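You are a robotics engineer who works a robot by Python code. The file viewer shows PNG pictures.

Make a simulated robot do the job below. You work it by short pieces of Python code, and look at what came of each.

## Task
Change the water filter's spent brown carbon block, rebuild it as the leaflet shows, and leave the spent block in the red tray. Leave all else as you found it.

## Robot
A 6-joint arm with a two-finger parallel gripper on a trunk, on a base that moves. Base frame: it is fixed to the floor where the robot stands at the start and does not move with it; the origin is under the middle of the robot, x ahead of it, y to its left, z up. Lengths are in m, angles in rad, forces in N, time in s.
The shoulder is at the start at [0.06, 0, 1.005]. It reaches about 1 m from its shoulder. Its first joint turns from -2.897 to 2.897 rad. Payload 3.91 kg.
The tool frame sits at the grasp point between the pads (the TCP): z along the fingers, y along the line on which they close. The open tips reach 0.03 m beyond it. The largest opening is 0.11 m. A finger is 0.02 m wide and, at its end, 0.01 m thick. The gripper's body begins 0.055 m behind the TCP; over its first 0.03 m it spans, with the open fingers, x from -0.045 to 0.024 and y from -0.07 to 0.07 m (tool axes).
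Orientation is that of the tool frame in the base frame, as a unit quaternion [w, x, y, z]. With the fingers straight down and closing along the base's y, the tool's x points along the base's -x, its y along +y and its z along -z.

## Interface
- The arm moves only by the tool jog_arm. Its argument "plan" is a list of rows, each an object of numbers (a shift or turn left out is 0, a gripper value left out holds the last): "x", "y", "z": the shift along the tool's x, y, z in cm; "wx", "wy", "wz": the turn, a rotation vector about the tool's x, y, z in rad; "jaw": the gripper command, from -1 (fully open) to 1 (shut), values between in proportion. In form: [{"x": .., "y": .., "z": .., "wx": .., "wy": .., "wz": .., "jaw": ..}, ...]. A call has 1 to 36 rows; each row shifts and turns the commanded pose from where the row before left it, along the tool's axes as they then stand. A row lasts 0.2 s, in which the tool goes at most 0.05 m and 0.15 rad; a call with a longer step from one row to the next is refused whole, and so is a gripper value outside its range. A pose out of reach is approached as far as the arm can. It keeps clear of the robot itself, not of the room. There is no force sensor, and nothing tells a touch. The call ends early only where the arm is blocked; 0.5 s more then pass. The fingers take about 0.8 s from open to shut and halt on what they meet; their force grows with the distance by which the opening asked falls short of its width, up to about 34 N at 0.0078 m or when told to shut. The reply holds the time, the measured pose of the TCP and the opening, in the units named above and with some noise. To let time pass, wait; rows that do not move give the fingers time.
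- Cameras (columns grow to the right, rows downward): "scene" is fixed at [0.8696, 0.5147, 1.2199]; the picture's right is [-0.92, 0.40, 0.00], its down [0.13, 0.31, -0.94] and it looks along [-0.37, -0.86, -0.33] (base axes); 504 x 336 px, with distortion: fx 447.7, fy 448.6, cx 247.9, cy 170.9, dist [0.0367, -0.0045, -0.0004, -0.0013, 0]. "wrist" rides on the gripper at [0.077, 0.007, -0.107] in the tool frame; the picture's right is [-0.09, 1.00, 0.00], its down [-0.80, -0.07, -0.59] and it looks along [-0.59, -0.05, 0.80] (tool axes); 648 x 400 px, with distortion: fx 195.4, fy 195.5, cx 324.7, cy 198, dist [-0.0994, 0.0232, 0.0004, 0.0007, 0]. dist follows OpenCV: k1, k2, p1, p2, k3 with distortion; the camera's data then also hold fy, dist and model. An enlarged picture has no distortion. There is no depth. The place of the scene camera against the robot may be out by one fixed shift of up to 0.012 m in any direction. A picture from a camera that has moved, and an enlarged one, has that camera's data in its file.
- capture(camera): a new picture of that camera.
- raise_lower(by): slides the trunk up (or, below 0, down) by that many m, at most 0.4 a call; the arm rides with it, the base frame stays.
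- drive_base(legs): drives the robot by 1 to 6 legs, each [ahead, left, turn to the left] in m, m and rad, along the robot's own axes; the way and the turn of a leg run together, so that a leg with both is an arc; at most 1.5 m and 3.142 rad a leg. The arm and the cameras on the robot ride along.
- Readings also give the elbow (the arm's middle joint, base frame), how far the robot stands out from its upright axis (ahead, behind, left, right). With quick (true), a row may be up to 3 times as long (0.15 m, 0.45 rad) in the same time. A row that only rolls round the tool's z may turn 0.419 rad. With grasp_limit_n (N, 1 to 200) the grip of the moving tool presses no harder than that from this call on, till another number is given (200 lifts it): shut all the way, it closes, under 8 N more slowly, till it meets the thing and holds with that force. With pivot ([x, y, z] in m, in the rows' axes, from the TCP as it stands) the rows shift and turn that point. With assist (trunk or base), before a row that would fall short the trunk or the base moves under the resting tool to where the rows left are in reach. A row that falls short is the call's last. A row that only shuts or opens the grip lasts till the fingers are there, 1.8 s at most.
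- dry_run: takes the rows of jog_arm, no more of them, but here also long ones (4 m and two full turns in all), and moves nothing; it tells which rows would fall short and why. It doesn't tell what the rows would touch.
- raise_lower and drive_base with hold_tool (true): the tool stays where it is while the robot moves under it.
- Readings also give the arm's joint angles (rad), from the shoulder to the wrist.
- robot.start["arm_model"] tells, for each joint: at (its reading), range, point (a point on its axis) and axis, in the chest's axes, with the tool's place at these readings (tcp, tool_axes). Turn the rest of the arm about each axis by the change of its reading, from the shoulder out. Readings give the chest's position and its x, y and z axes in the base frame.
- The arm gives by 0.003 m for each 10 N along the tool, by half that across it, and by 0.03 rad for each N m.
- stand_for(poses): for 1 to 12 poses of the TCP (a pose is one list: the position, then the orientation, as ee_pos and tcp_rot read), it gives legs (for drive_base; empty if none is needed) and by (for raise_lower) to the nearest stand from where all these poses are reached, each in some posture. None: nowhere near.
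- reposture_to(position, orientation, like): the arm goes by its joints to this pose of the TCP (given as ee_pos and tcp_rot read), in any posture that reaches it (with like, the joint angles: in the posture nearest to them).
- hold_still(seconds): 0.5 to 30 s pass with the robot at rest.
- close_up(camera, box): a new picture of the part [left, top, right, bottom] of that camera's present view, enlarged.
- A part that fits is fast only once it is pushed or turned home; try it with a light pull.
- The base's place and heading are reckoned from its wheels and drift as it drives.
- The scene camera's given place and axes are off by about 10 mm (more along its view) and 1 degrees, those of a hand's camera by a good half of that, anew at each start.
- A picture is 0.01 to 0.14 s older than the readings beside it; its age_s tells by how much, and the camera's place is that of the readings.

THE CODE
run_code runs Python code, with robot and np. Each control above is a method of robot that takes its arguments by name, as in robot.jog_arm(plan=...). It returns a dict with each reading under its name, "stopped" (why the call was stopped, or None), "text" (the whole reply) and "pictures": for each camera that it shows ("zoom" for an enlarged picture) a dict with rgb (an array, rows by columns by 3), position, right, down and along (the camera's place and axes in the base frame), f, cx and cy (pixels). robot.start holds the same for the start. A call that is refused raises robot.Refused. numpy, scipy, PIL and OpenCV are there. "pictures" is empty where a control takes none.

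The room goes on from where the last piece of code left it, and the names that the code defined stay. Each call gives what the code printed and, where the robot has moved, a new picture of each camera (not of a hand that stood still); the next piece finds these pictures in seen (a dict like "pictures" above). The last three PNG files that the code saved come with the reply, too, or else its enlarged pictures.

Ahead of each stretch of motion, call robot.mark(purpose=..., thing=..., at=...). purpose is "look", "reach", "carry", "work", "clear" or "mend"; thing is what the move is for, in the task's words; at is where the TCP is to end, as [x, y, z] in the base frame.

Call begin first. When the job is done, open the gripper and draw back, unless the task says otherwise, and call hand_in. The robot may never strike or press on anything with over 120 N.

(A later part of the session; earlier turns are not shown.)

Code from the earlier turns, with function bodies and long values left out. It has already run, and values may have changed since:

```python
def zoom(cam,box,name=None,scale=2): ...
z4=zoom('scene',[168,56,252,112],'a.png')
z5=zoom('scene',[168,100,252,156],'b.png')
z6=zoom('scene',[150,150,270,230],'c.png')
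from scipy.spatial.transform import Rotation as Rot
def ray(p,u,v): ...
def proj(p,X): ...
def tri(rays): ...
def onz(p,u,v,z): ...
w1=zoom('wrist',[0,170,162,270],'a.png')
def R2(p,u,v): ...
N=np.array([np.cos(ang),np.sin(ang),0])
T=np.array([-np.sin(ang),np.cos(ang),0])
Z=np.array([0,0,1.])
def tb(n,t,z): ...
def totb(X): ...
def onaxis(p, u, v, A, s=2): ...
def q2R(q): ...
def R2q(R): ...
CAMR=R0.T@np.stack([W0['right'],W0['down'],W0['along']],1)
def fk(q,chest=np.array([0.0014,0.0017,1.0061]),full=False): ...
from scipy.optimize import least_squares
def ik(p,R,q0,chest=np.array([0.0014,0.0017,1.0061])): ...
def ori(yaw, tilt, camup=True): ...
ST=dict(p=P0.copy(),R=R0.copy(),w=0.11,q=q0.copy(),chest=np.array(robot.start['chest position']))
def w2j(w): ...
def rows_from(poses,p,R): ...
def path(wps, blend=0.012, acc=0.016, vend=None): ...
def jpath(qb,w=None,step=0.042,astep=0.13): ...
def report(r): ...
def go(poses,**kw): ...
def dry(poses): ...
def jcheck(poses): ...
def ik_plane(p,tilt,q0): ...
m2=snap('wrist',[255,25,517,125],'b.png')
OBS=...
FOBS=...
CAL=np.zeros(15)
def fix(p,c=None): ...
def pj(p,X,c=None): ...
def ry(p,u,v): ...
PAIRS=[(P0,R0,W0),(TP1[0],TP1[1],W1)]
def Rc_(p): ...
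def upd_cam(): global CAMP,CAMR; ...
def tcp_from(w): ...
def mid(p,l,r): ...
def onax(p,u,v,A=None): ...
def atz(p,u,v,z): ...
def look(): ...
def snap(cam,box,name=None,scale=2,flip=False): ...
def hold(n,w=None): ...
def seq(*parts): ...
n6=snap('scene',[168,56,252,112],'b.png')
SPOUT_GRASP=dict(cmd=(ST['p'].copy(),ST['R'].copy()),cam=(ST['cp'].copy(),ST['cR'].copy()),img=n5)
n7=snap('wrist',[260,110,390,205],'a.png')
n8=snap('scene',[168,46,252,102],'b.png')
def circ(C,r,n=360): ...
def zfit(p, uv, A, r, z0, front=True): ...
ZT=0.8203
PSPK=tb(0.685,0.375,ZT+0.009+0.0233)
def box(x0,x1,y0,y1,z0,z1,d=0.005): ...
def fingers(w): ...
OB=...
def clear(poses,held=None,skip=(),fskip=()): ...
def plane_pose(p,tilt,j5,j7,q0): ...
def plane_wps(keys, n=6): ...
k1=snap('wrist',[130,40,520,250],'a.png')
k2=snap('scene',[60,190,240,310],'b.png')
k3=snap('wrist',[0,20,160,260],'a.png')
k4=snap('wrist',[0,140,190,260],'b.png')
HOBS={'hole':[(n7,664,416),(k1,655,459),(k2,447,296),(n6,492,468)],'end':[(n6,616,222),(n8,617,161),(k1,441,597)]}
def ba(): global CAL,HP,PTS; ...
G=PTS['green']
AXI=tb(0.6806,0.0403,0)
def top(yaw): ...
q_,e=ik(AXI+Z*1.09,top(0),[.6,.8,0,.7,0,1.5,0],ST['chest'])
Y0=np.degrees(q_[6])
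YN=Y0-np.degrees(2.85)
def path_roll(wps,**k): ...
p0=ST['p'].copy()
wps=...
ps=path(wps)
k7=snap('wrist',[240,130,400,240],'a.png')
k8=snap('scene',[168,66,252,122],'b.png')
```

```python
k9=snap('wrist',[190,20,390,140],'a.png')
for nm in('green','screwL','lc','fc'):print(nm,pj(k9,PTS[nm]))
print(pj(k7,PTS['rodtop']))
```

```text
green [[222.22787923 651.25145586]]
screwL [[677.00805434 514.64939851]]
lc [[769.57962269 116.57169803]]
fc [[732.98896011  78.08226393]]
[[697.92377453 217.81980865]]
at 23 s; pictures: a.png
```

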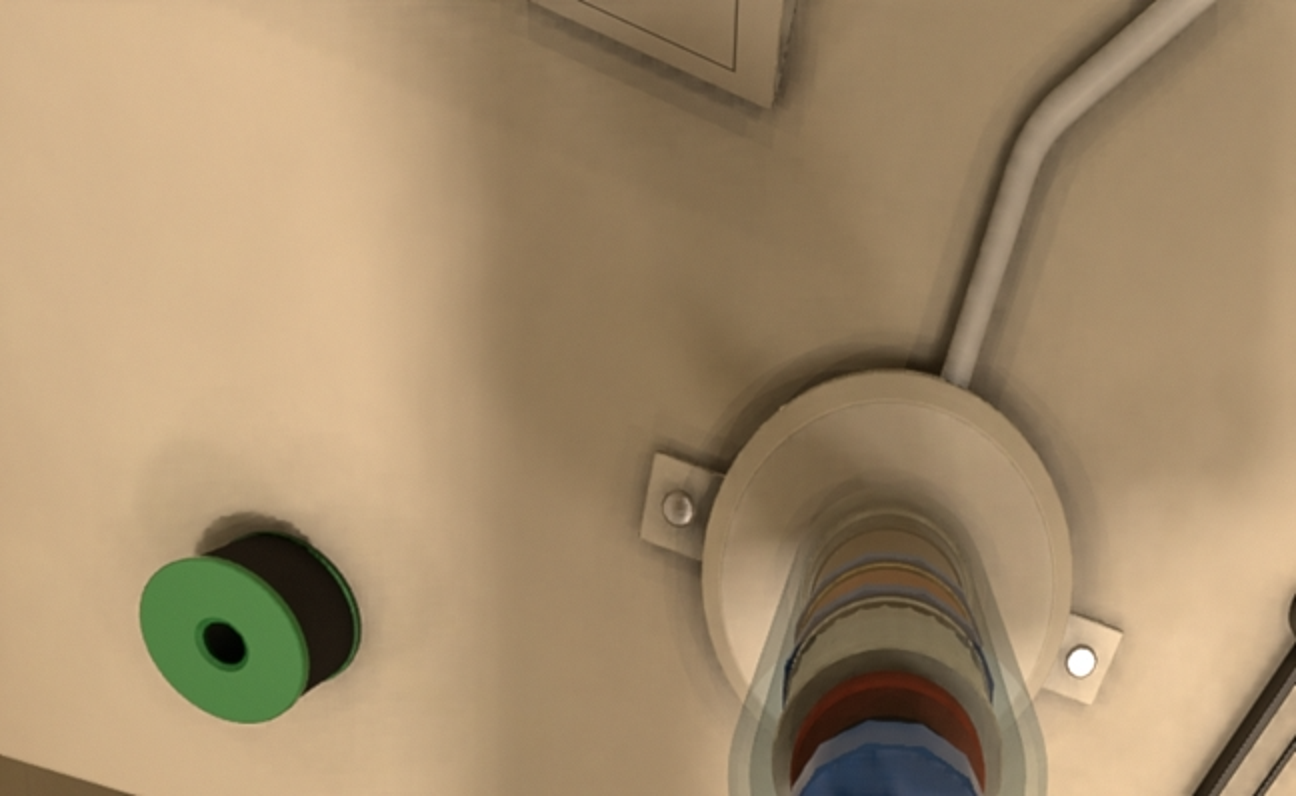

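```python
OBS['green'].append((k9,222,643));OBS['screwL'].append((k9,678,508));OBS['lc'].append((k9,771,107));OBS['fc'].append((k9,734,71));OBS['rodtop'].append((k7,700,215))
OBS['screwR']=[(k9,1081,661),(m2,112,437)]
ba()
print('axis from screws',totb((PTS['screwL']+PTS['screwR'])/2))
G=PTS['green'];print('green bottom',zfit(z6,(492,651),G,0.0222,0),zfit(m2,(1080,138),G,0.0222,0),zfit(w1,(935,338),G,0.0222,0),zfit(k3,(498,235),G,0.0222,0))
AXI=PTS['rodtop']*[1,1,0]
for nm,p,uv,r_ in [('nut top',z4,(493,533),.0165),('nut bot',z4,(493,598),.0168),('washer top',z4,(495,620),.0139),('washer bot',z4,(495,660),.0139),('washer bot',z5,(495,136),.0139),('red top',z5,(498,179),.018),('red bot',z5,(498,210),.018),('pleat bot',z5,(503,429),.0222),('blue bot',z5,(505,474),.0233),('or bot',z5,(507,615),.0222),('blue2 bot',z5,(508,660),.0233),('blue2 bot',z6,(507,48),.0233),('brown bot',z6,(510,204),.0222),('red0 bot',z6,(511,227),.018),('hous bot',z6,(512,268),.029)]:
    print(nm,round(zfit(p,uv,AXI,r_,0),4),end='; ')
```

```text
cal [-0.0013  0.0027  0.0073 -0.0036 -0.0056 -0.0033 -0.0012  0.0038  0.0223 -0.0045  0.0201 -0.0004 -0.0006  0.0008 -0.0011]
green [0.6166 0.2165 0.865 ] [ 3. -1. -1.  0.  1. -1.  1.  5. -1.  3.]
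screwL [0.6818 0.105  0.8255] [ 0.  1. -1. -1.  1. -1.  0.  2. -1.  2.]
lc [0.7751 0.1004 0.8251] [ 1. -0. -3. -2. -0.  1.  2.  1.  4.  1. -0.  1.]
fc [0.7784 0.1099 0.8315] [-0.  0. -1. -2. -0. -0.  1.  0.  1. -0.  1.  0.  0.  1. -0. -0.]
fabl [0.7821 0.2298 0.8313] [-0.  0.  3. -2. -1.  1.  1. -1.]
fatr [0.8222 0.1092 0.9067] [-1. -2.  1.  0. -1. -1. -0. -1.]
fatl [0.8236 0.2293 0.9064] [-3. -1.  1. -1. -1.  1.]
c910 [0.868  0.1887 0.9838] [-4. -0. -1. -2. -1. -0.  3. -3.]
b12 [0.7852 0.3505 0.8308] [ 0. -1. -0. -1. -0. -0.]
b11 [0.7874 0.4315 0.8307] [ 0. -1. -0. -0.]
c67 [0.8305 0.4309 0.907 ] [-0.  2. -1.  2.  1. -1.]
c5tr [0.9093 0.1072 1.0585] [-2.  1. -2. -1. -0.  0.  3.  0.  2. -1.]
c510 [0.8654 0.1085 0.9831] [-1. -1. -2. -0.  0. -1.  4.  0.  1.  0.]
c34 [0.8697 0.2692 0.9839] [-3.  0.  1.  0.  2.  1.  2. -0.]
rodtop [0.6807 0.0401 1.0465] [ 0. -4. -0. -1. -1.  0.]
screwR [ 0.6788 -0.0253  0.8255] [-0. -0. -0.  0.]
hole [ 0.0118 -0.      0.0224] [-1.  0.  1.  1. -1.  2. -0.  3.]
end [-0.0244 -0.0629  0.0221] [-0.  2. -1. -1. -0.  1.]
[ 1. -1. -1.  2. -1. -0. -0.  0. -0. -1.  1.  1. -1.  0.  1. -6.  1. -0. -2.  0.  0.  1.]
sd [0.0001 0.0003 0.0003 0.001  0.0005 0.0005 0.0019 0.0014 0.0014 0.0015 0.0021 0.0013 0.0001 0.0001 0.0005]
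axis from screws [0.68032906 0.03981639 0.82547666]
green bottom 0.8201852759450949 0.8215363507347525 0.8206232491622159 0.8202405378745388
nut top 1.024; nut bot 1.0123; washer top 1.0076; washer bot 1.0003; washer bot 1.001; red top 0.9939; red bot 0.9882; pleat bot 0.9481; blue bot 0.9398; or bot 0.9123; blue2 bot 0.9038; blue2 bot 0.9037; brown bot 0.859; red0 bot 0.8508; hous bot 0.8431;
at 23 s; pictures: none, as the robot has not moved
```

```python
AXI=tb(0.6806,0.0400,0);OFF=tb(0.0007,-0.0007,-0.0004)
robot.mark(purpose='reach',thing='blue nut',at=(AXI+Z*1.041).tolist())
r=go(seq(path([dict(p=AXI+Z*1.041-OFF,v=0.02,w=0.046)]),hold(1,0.0)));look()
a1=snap('wrist',[240,130,400,240],'a.png');a2=snap('scene',[168,66,252,122],'b.png')
```

```text
t 25.5 stopped None | tcp(n,t,z) [0.6803 0.04   1.0412] err mm [ 0.4 -0.7 -0.2] rot err [-0.0004  0.0045  0.0015] width 0.0328 
   q [0.616, 0.817, 0.0, 0.86, 0.0, 1.466, 2.848] chest [0.0013, -0.0007, 1.0058]
   cam-tcp [0.6812 0.0402 1.0416] err mm [ 1.3 -0.5  0.2] rot [-0.0018  0.0043  0.0005]
at 26 s; pictures: scene, wrist, a.png, b.png
```

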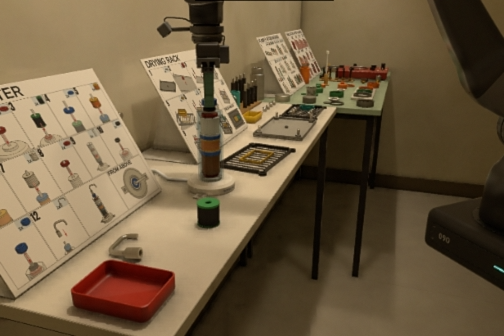

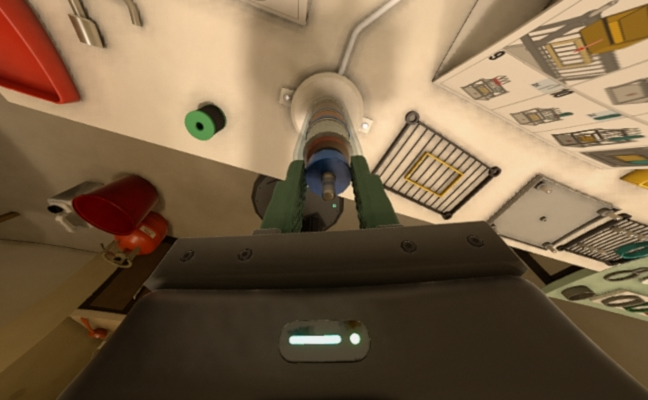

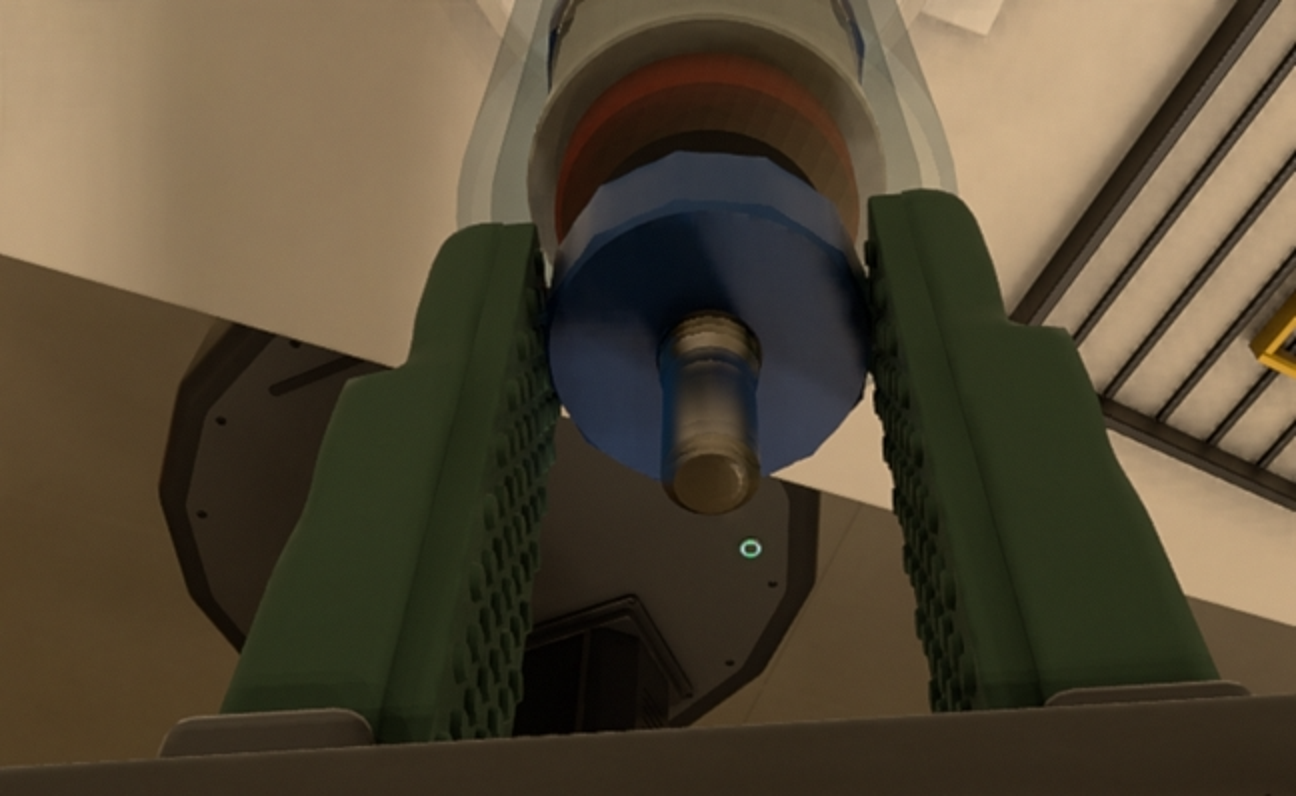

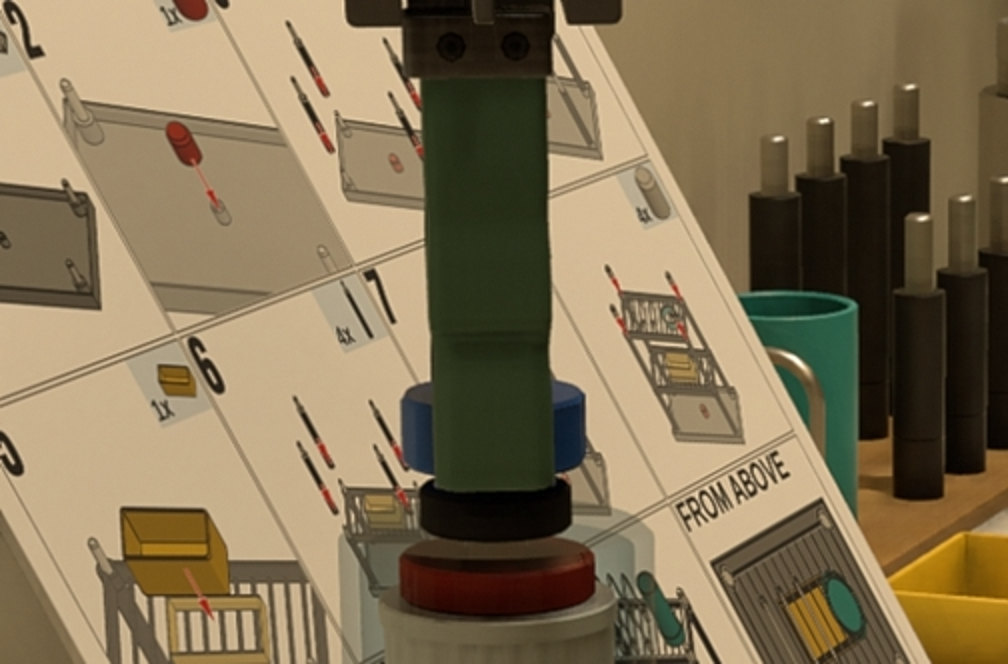

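```python
NUT0=dict(cmd=(ST['p'].copy(),ST['R'].copy()),cam=(ST['cp'].copy(),ST['cR'].copy()))
def twist(angle,dz,step=0.145,w=None):
    # angle: anticlockwise seen from above
    n=int(np.ceil(abs(angle)/step))+1;v=np.ones(n);v[0]=v[-1]=0.5;u=np.cumsum(v)/v.sum()
    return [(ST['p']+Z*dz*x,Rot.from_rotvec(Z*angle*x).as_matrix()@ST['R'],w) for x in u]
robot.mark(purpose='work',thing='blue nut',at=(AXI+Z*1.043).tolist())
try:
    r=go(twist(np.pi,0.0015,0.3))
except robot.Refused as e:
    print('refused',e);r=go(twist(np.pi,0.0015))
look()
a3=snap('wrist',[240,130,400,240],'a.png');a4=snap('scene',[168,66,252,122],'b.png')
```

```text
t 28.5 stopped None | tcp(n,t,z) [0.6795 0.0401 1.0428] err mm [-0.4 -0.6 -0.1] rot err [-0.      0.      0.0035] width 0.0328 
   q [0.614, 0.81, 0.0, 0.871, -0.002, 1.457, -0.293] chest [0.001, -0.0016, 1.0056]
   cam-tcp [0.68   0.0403 1.0416] err mm [ 0.1 -0.4 -1.3] rot [-0.0023 -0.0024  0.0043]
at 28 s; pictures: scene, wrist, a.png, b.png
```

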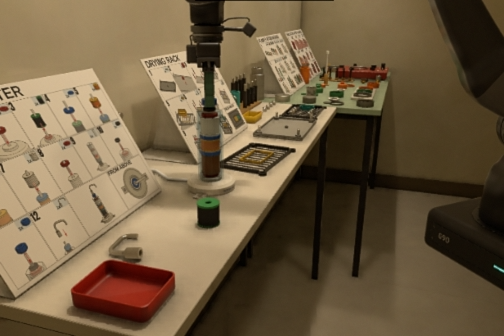

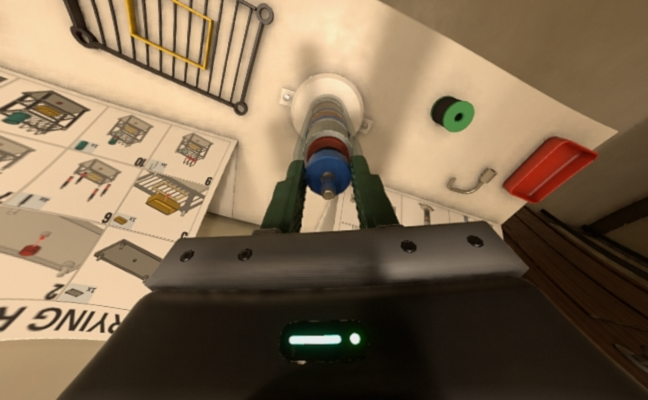

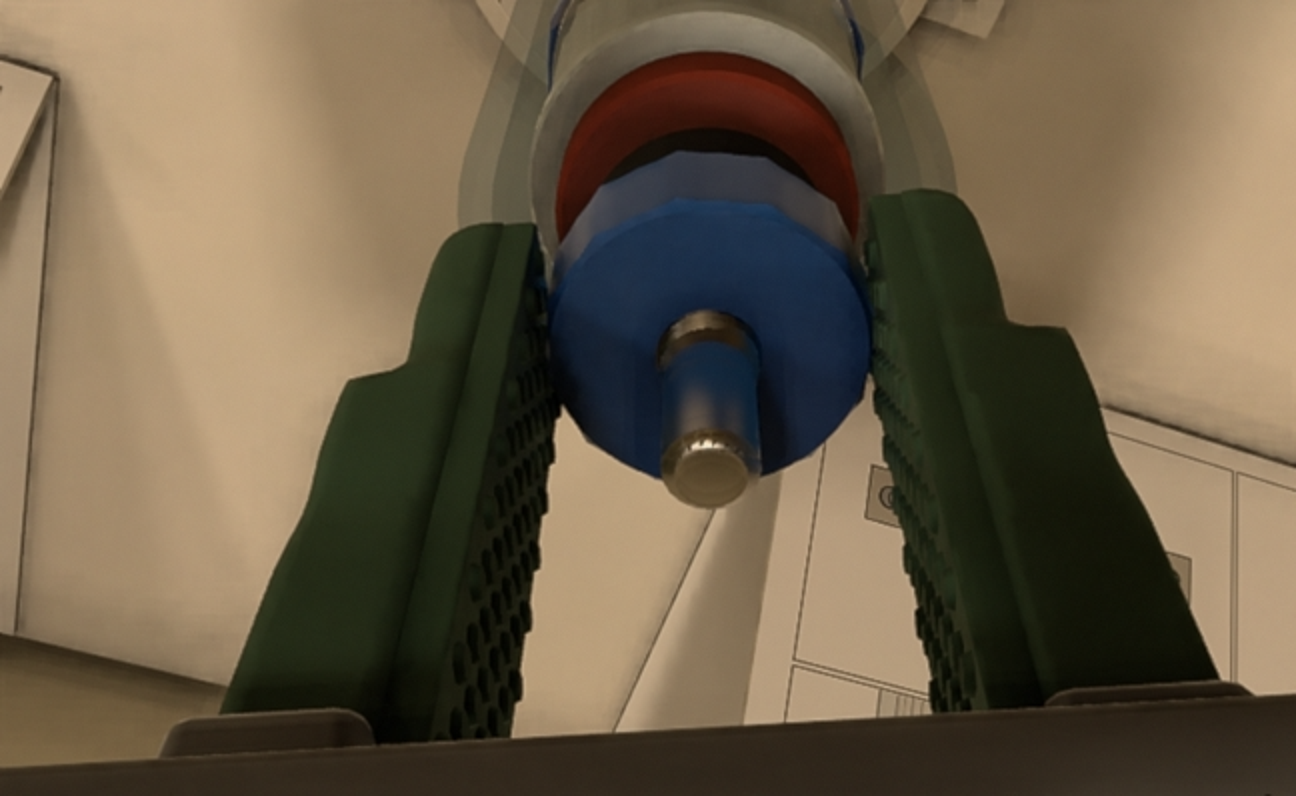

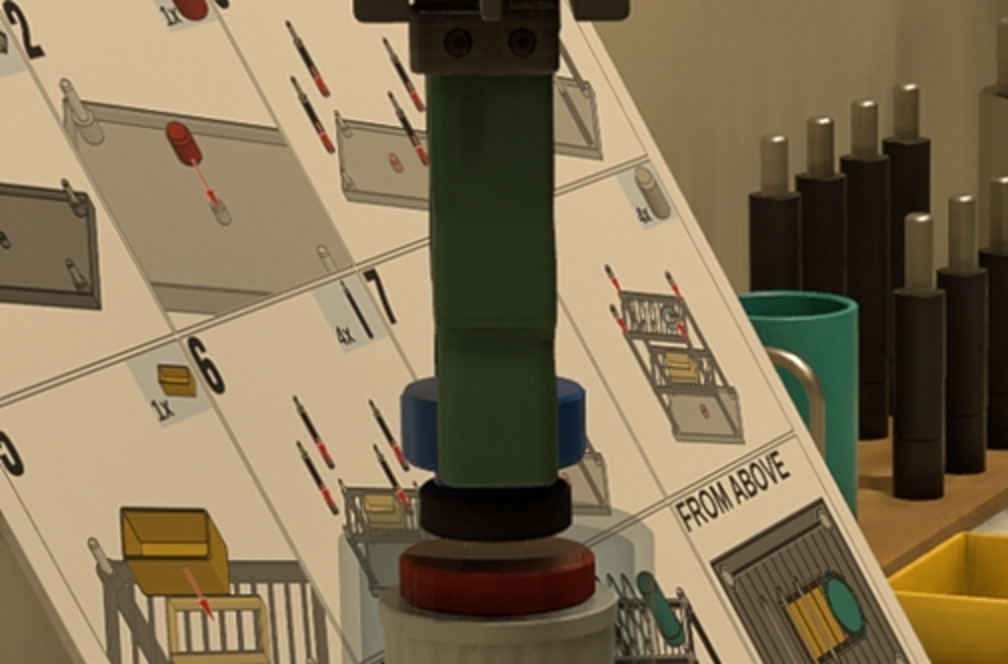

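```python
def bluespan(p,cols=((202,212),(282,291))):
    a=p['rgb'].astype(float);b=(a[...,2]-a[...,0])/(a.sum(2)+30)
    out=[]
    for c0,c1 in cols:
        m=np.clip((b[:,c0:c1]-0.02)/0.1,0,1).mean(1);ys=np.arange(len(m));out.append((round(float((m*ys).sum()/max(m.sum(),1e-6)),2),round(float(m.sum()),1)))
    return out
print(bluespan(k8),bluespan(a2),bluespan(a4))
TURN=np.pi
r=go(twist(2.6,0.0012,0.36));TURN+=2.6;look()
a3=snap('wrist',[240,130,400,240],'a.png');a4=snap('scene',[168,66,252,122],'b.png');print(bluespan(a4))
```

```text
[(216.0, 23.2), (213.83, 37.4)] [(216.38, 24.1), (214.33, 35.8)] [(214.12, 21.3), (211.89, 36.6)]
t 30.6 stopped None | tcp(n,t,z) [0.6798 0.0411 1.0426] err mm [-0.1  0.4 -1.5] rot err [ 0.0038  0.0011 -0.0008] width 0.0328 
   q [0.616, 0.81, 0.0, 0.869, 0.0, 1.461, -2.892] chest [0.0019, -0.0023, 1.0055]
   cam-tcp [0.6812 0.0396 1.0421] err mm [ 1.3 -1.1 -2. ] rot [0.0004 0.     0.0031]
[(0.0, 0.0), (207.57, 40.7)]
at 31 s; pictures: scene, wrist, a.png, b.png
```

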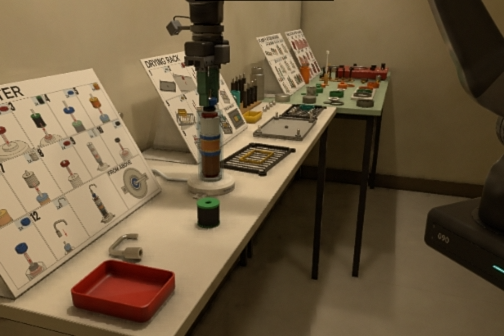

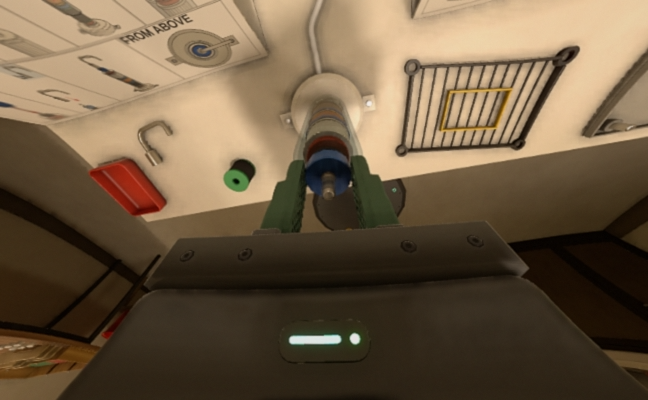

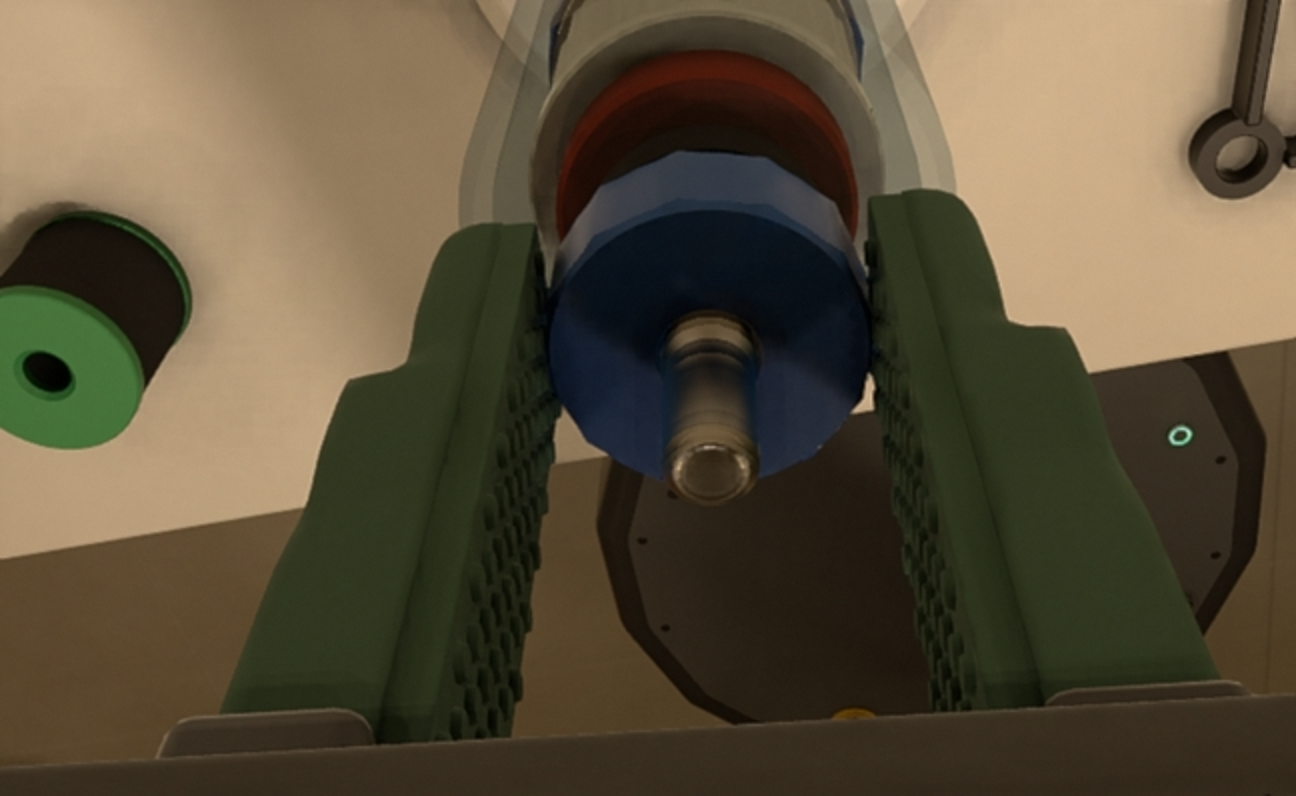

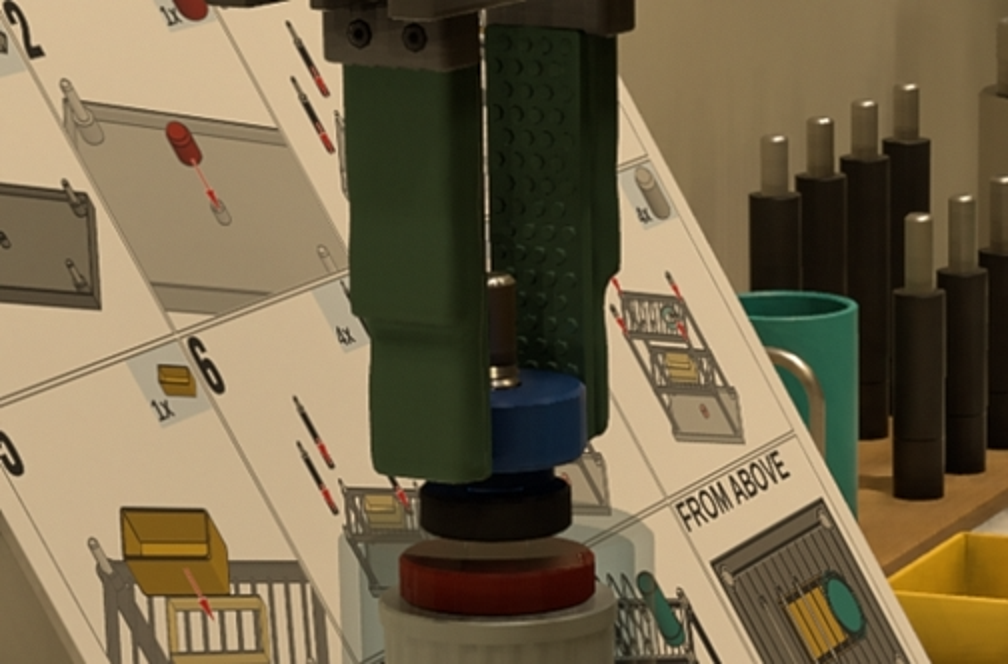

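```python
def twist(angle,dz,step=0.145,w=None,start=None):
    p0,R0_=(ST['p'],ST['R']) if start is None else start[:2]
    n=int(np.ceil(abs(angle)/step))+1;v=np.ones(n);v[0]=v[-1]=0.5;u=np.cumsum(v)/v.sum()
    return [(p0+Z*dz*x,Rot.from_rotvec(Z*angle*x).as_matrix()@R0_,w) for x in u]
PITCH=0.0015
def unscrew_stroke(ang=5.76,bias=0.002):
    global TURN
    zc=NUT0['cmd'][0][2]+TURN/(2*np.pi)*PITCH
    a=seq(hold(1,0.046));b=twist(-ang,zc-ST['p'][2],0.41)
    c=[(b[-1][0],b[-1][1],0.0)];d=twist(ang,ang/(2*np.pi)*PITCH+bias,0.38,start=b[-1])
    r=go(a+b+c+d);TURN+=ang;look();print('turns',TURN/2/np.pi)
robot.mark(purpose='work',thing='blue nut',at=(AXI+Z*1.045).tolist())
unscrew_stroke()
a3=snap('wrist',[240,130,400,240],'a.png');a4=snap('scene',[168,66,252,122],'b.png');print(bluespan(a4))
```

```text
t 39.2 stopped None | tcp(n,t,z) [0.6796 0.0398 1.0433] err mm [-0.3 -0.9 -2.8] rot err [ 0.0052  0.0036 -0.0026] width 0.0326 
   q [0.616, 0.808, 0.0, 0.871, 0.003, 1.461, -2.892] chest [0.0018, -0.0019, 1.0055]
   cam-tcp [0.6792 0.0394 1.0433] err mm [-0.7 -1.3 -2.9] rot [ 0.0031  0.0002 -0.0006]
turns 1.830535324248245
[(0.0, 0.0), (203.87, 40.8)]
at 39 s; pictures: scene, wrist, a.png, b.png
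```

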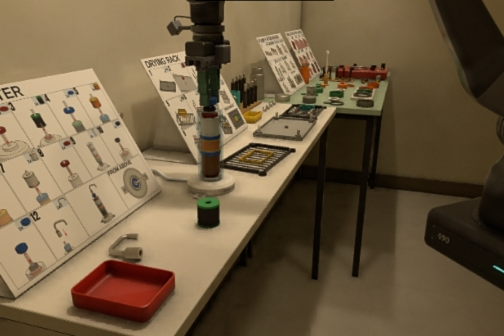

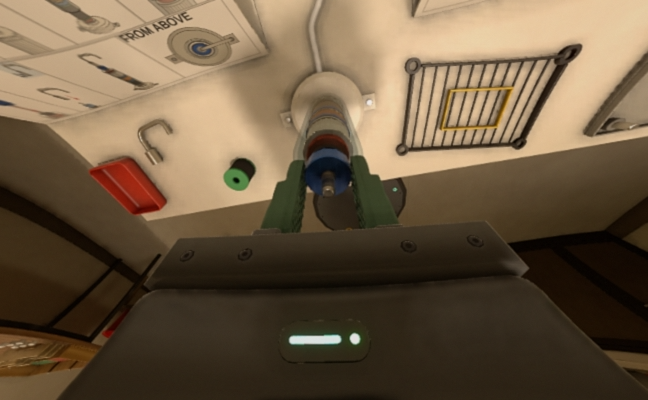

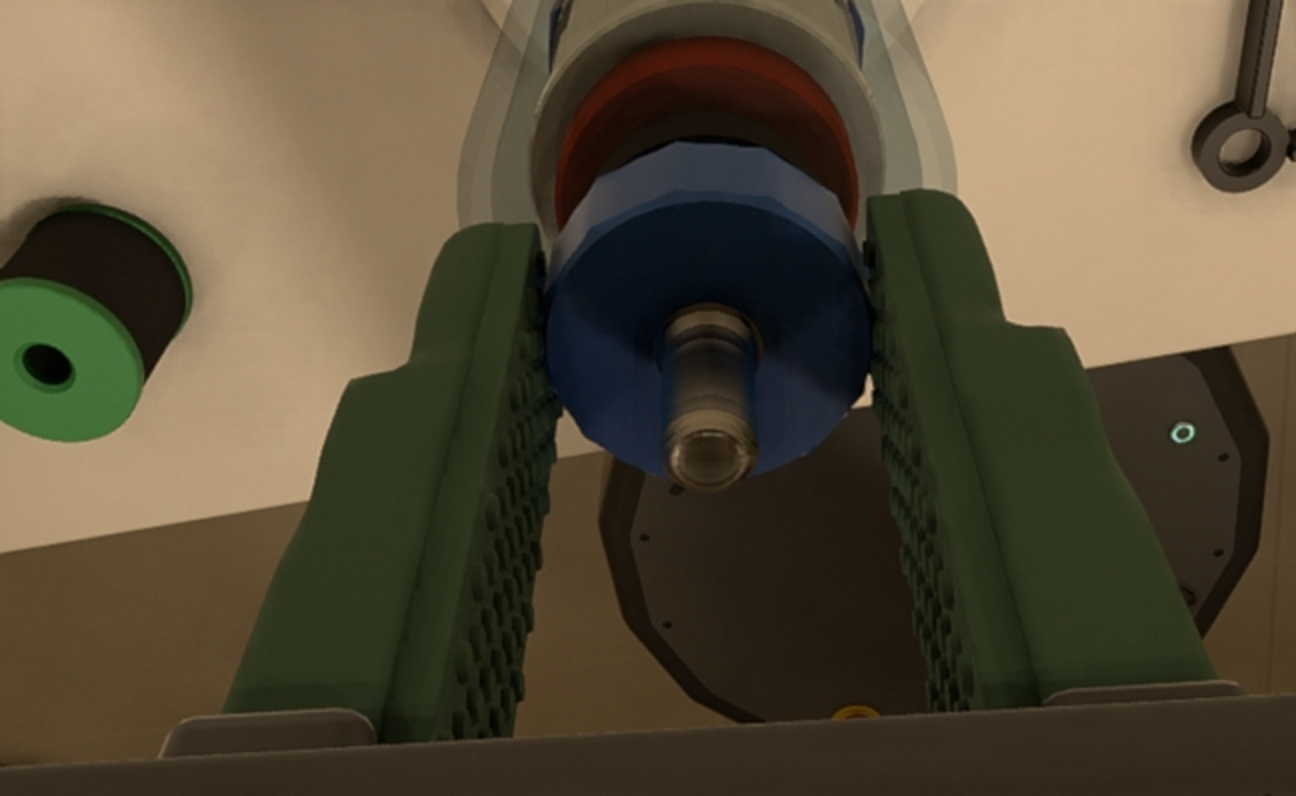

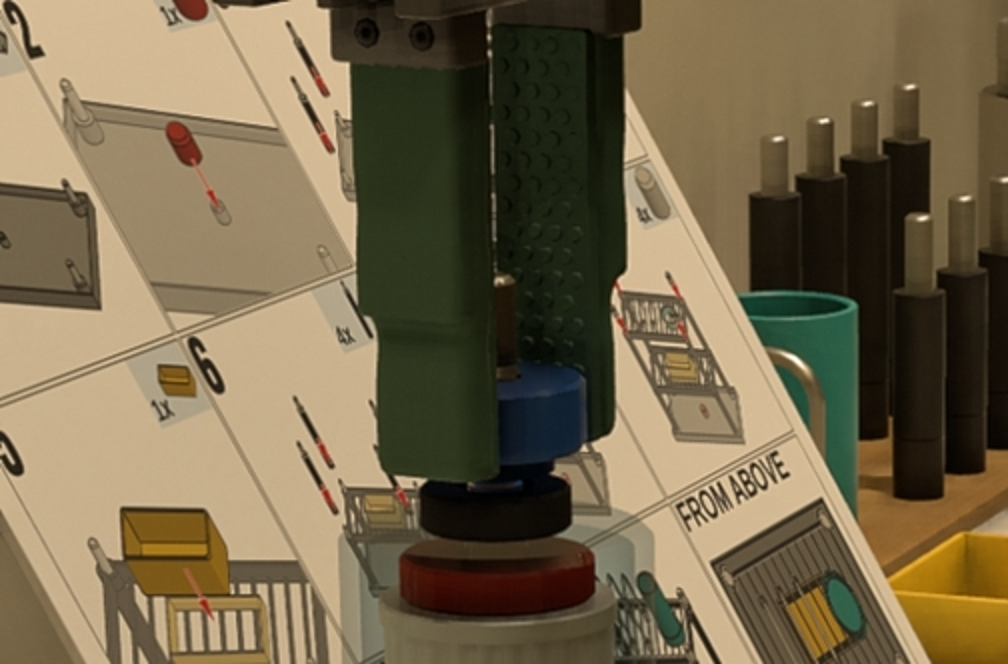

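```python
unscrew_stroke(bias=0.0015)
a4=snap('scene',[168,66,252,122],'b.png');print(bluespan(a4))
```

```text
t 48.1 stopped None | tcp(n,t,z) [0.6813 0.0407 1.0451] err mm [ 1.4  0.  -1.9] rot err [ 0.0011 -0.0038  0.0037] width 0.0329 
   q [0.616, 0.806, 0.0, 0.869, 0.0, 1.463, -2.896] chest [0.0018, -0.0022, 1.0055]
   cam-tcp [0.6794 0.0396 1.046 ] err mm [-0.5 -1.1 -1. ] rot [ 0.0004 -0.0013  0.0046]
turns 2.7472677964575625
[(0.0, 0.0), (200.34, 40.1)]
at 48 s; pictures: scene, wrist, b.png
```

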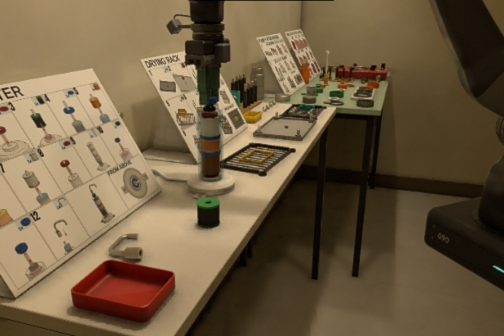

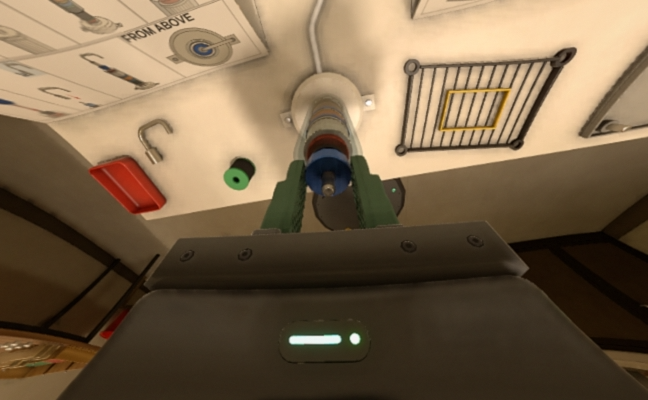

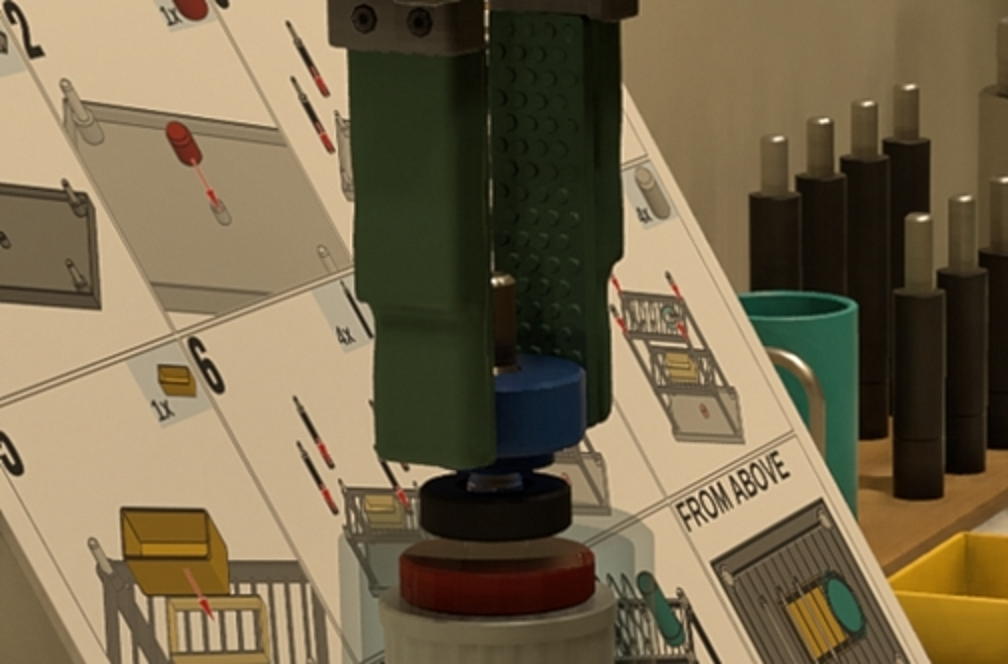

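```python
def nut_rise():
    p=snap('scene',[168,66,252,122],'b.png');y=bluespan(p)[1][0];return (207.57-y)*0.000366+5.7416/2/np.pi*PITCH,p
for i in range(2):
    unscrew_stroke(bias=0.002)
    h,a4=nut_rise();print('rise %.4f thread %.4f'%(h,TURN/2/np.pi*PITCH))
    if h>TURN/2/np.pi*PITCH+0.0005 or h<TURN/2/np.pi*PITCH-0.0007:break
```

```text
t 56.8 stopped None | tcp(n,t,z) [0.6811 0.0407 1.0454] err mm [ 1.2  0.  -3.5] rot err [0.0014 0.0025 0.0081] width 0.033 
   q [0.616, 0.808, 0.0, 0.862, 0.002, 1.471, -2.899] chest [0.0017, -0.0018, 1.0055]
   cam-tcp [0.6803 0.0403 1.0456] err mm [ 0.4 -0.4 -3.3] rot [0.0011 0.0027 0.0071]
turns 3.664000268666879
rise 0.0054 thread 0.0055
t 65.2 stopped None | tcp(n,t,z) [0.6815 0.0391 1.0506] err mm [ 1.6 -1.6  0.3] rot err [-0.    -0.     0.009] width 0.0327 
   q [0.616, 0.806, 0.0, 0.853, 0.0, 1.48, -2.899] chest [0.0006, -0.0022, 1.0047]
   cam-tcp [0.6804 0.0394 1.0502] err mm [ 0.5 -1.3 -0.1] rot [0.0008 0.0017 0.007 ]
turns 4.580732740876196
rise 0.0097 thread 0.0069
at 65 s; pictures: scene, wrist, b.png
```

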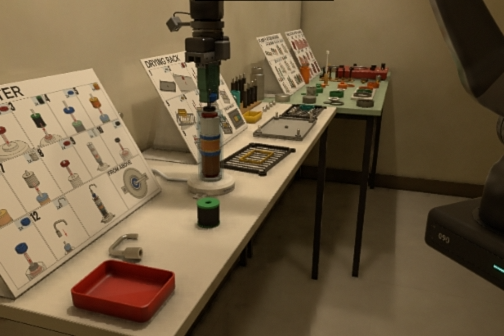

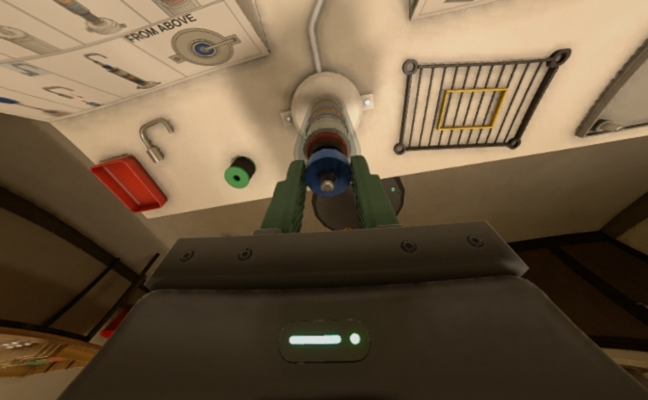

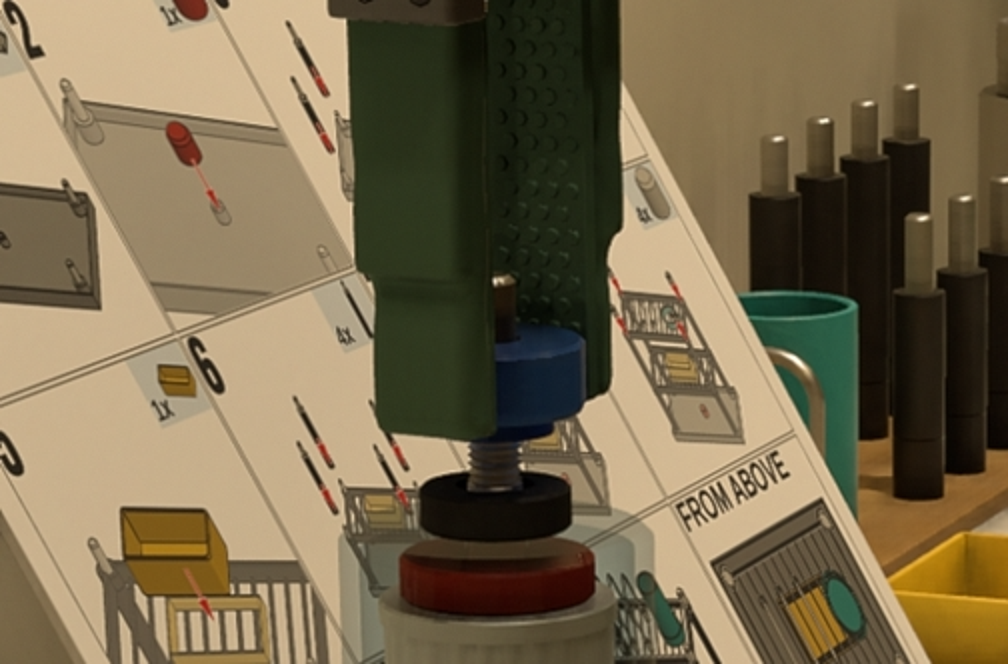

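```python
def yaw_of(R): return np.degrees(np.arctan2(-R[:,0]@T,-R[:,0]@N))
def cylpts(r,z0,z1):
    a=np.linspace(0,2*np.pi,24,endpoint=False);return np.array([[r*np.cos(x),r*np.sin(x),z] for x in a for z in np.linspace(z0,z1,max(2,int((z1-z0)/0.008)+1))])
print(yaw_of(ST['R']))
NUTFREE=dict(cmd=(ST['p'].copy(),ST['R'].copy()),cam=(ST['cp'].copy(),ST['cR'].copy()));YT=yaw_of(ST['R'])
b1=snap('wrist',[240,130,400,240])
NUTFREE['img']=b1
PARK={}
pk=tb(0.695,0.25,ZT+0.0328);Rk=top(YT+8)
p0=ST['p'].copy()
wps=[dict(p=p0+Z*0.036,v=0.012),dict(p=p0+Z*0.058,v=0.03),dict(p=tb(0.685,0.15,1.095)),dict(p=tb(0.695,0.245,0.98),R=Rk),dict(p=pk+Z*0.06),dict(p=pk+Z*0.008,v=0.025),dict(p=pk,v=0.005)]
ps=path(wps,blend=0.008);OB['stack']=(0.6806,0.04,0.029,1.008);clear(ps,cylpts(0.017,0.016,0.033),fskip=('stack',),skip=('spout',));qs=jcheck(ps)
```

```text
171.62455664541247
rows 17 {'fing-rod': (0.0111, 0), 'fing-table': (0.0028, 16), 'held-rod': (0.0112, 2), 'held-table': (-0.0002, 16)}
rows 17 min [ 0.31  0.78  0.    0.7  -0.    1.19 -2.89] max [ 0.61  1.11  0.    0.84 -0.    1.62 -2.72] step [0.06 0.05 0.   0.04 0.   0.08 0.06]
at 65 s; pictures: 100_zoom.png
```

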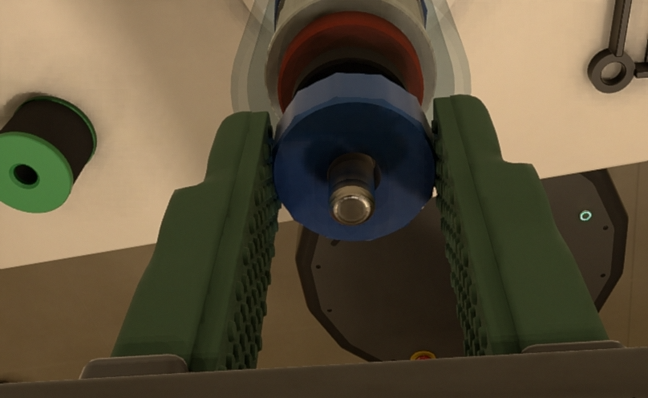

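```python
robot.mark(purpose='carry',thing='blue nut',at=pk.tolist())
r=go(seq(ps,hold(1),hold(1,0.048)));look()
PARK['nut']=dict(cmd=(ST['p'].copy(),ST['R'].copy()),cam=(ST['cp'].copy(),ST['cR'].copy()))
b2=snap('wrist',[240,130,400,240],'a.png');b3=snap('scene',[130,185,220,245],'b.png');PARK['nut']['img']=b2
```

```text
t 69.7 stopped None | tcp(n,t,z) [0.6942 0.2504 0.8523] err mm [-0.8  0.4 -0.8] rot err [-0.     -0.      0.0056] width 0.0476 
   q [0.311, 1.11, 0.0, 0.848, 0.0, 1.183, -2.73] chest [0.0016, -0.0004, 1.004]
   cam-tcp [0.6936 0.25   0.8513] err mm [-1.4 -0.  -1.8] rot [-0.001   0.0017  0.0051]
at 70 s; pictures: scene, wrist, a.png, b.png
```

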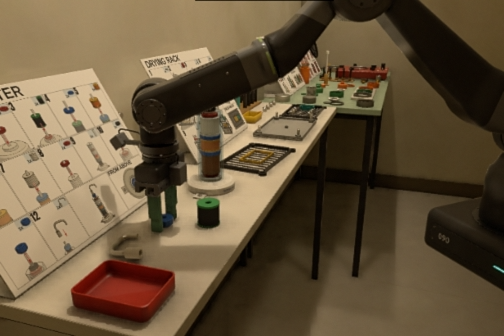

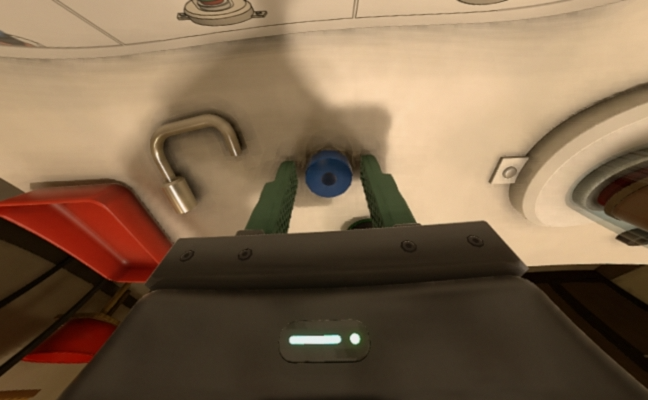

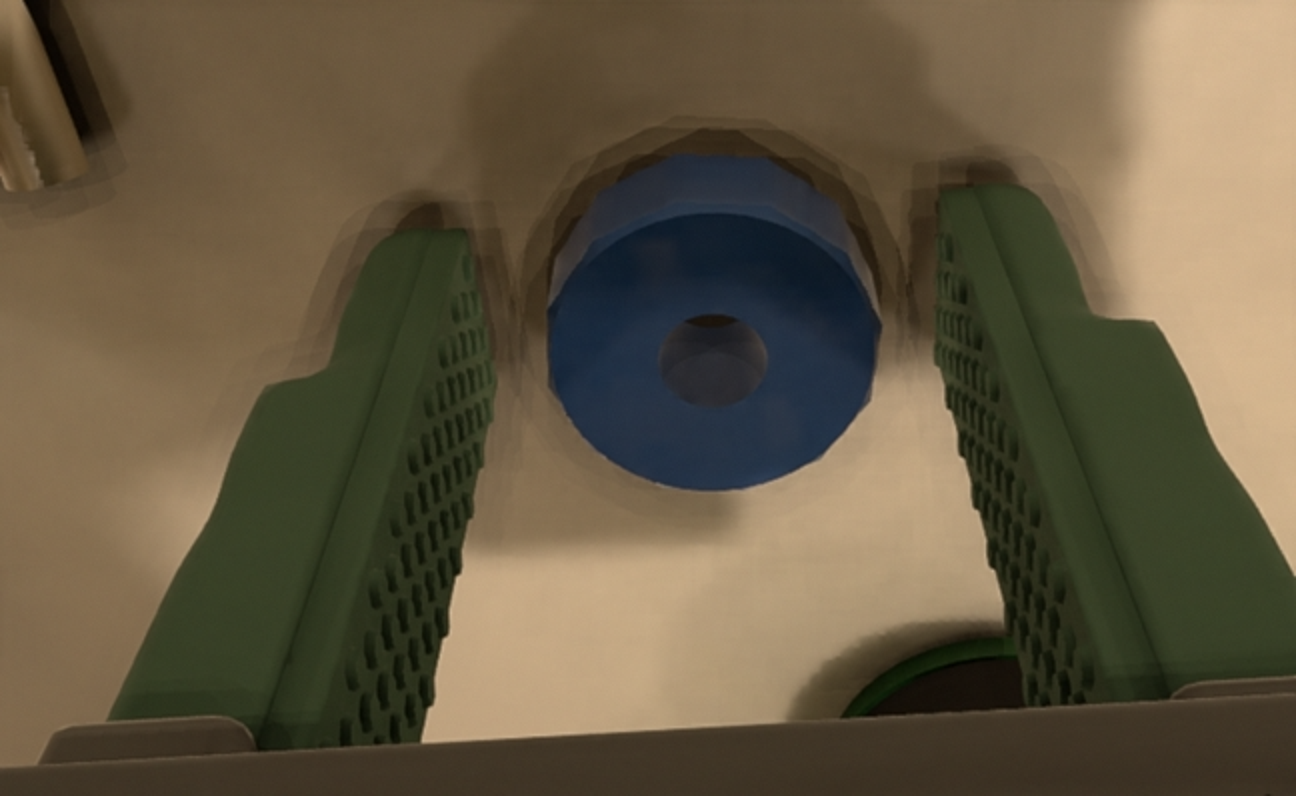

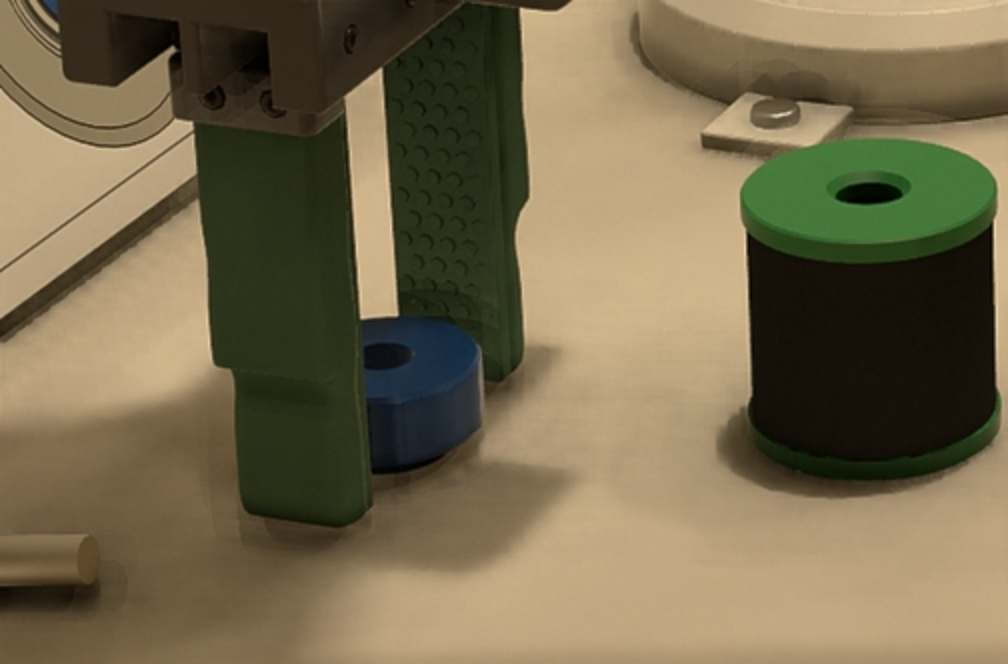

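```python
OB['nut']=(0.694,0.25,0.017,0.837)
p0=ST['p'].copy();pg=AXI+Z*1.0315-OFF*[1,1,0];Rg=top(YT+8)
wps=[dict(p=p0+Z*0.05,v=0.03),dict(p=tb(0.69,0.235,0.99)),dict(p=tb(0.682,0.14,1.10),R=Rg),dict(p=pg*[1,1,0]+Z*1.105,w=0.046),dict(p=pg+Z*0.01,v=0.025),dict(p=pg,v=0.006)]
ps=path(wps,blend=0.01);OB['stack']=(0.6806,0.04,0.029,1.0003);clear(ps,skip=('spout',));qs=jcheck(ps)
robot.mark(purpose='reach',thing='black washer',at=pg.tolist())
r=go(ps);look()
c1=snap('wrist',[240,130,400,240],'a.png');c2=snap('scene',[168,66,252,122],'b.png')
```

```text
rows 16 {'fing-rod': (0.0176, 12), 'fing-stack': (0.0012, 15), 'fing-nut': (0.007, 0), 'fing-table': (0.006, 0)}
rows 16 min [ 0.31  0.79  0.    0.72 -0.    1.2  -3.03] max [ 0.61  1.1   0.    0.89 -0.    1.62 -2.73] step [0.06 0.05 0.   0.05 0.   0.07 0.06]
t 72.7 stopped None | tcp(n,t,z) [0.6802 0.0484 1.0931] err mm [ 0.3  7.7 61.6] rot err [-0.0051  0.0024 -0.0077] width 0.0467 
   q [0.604, 0.789, 0.0, 0.766, -0.003, 1.587, -3.011] chest [0.0015, -0.0008, 1.0051]
   cam-tcp [0.6806 0.0464 1.0932] err mm [ 0.7  5.7 61.7] rot [-0.0047  0.0038 -0.0083]
at 73 s; pictures: scene, wrist, a.png, b.png
```

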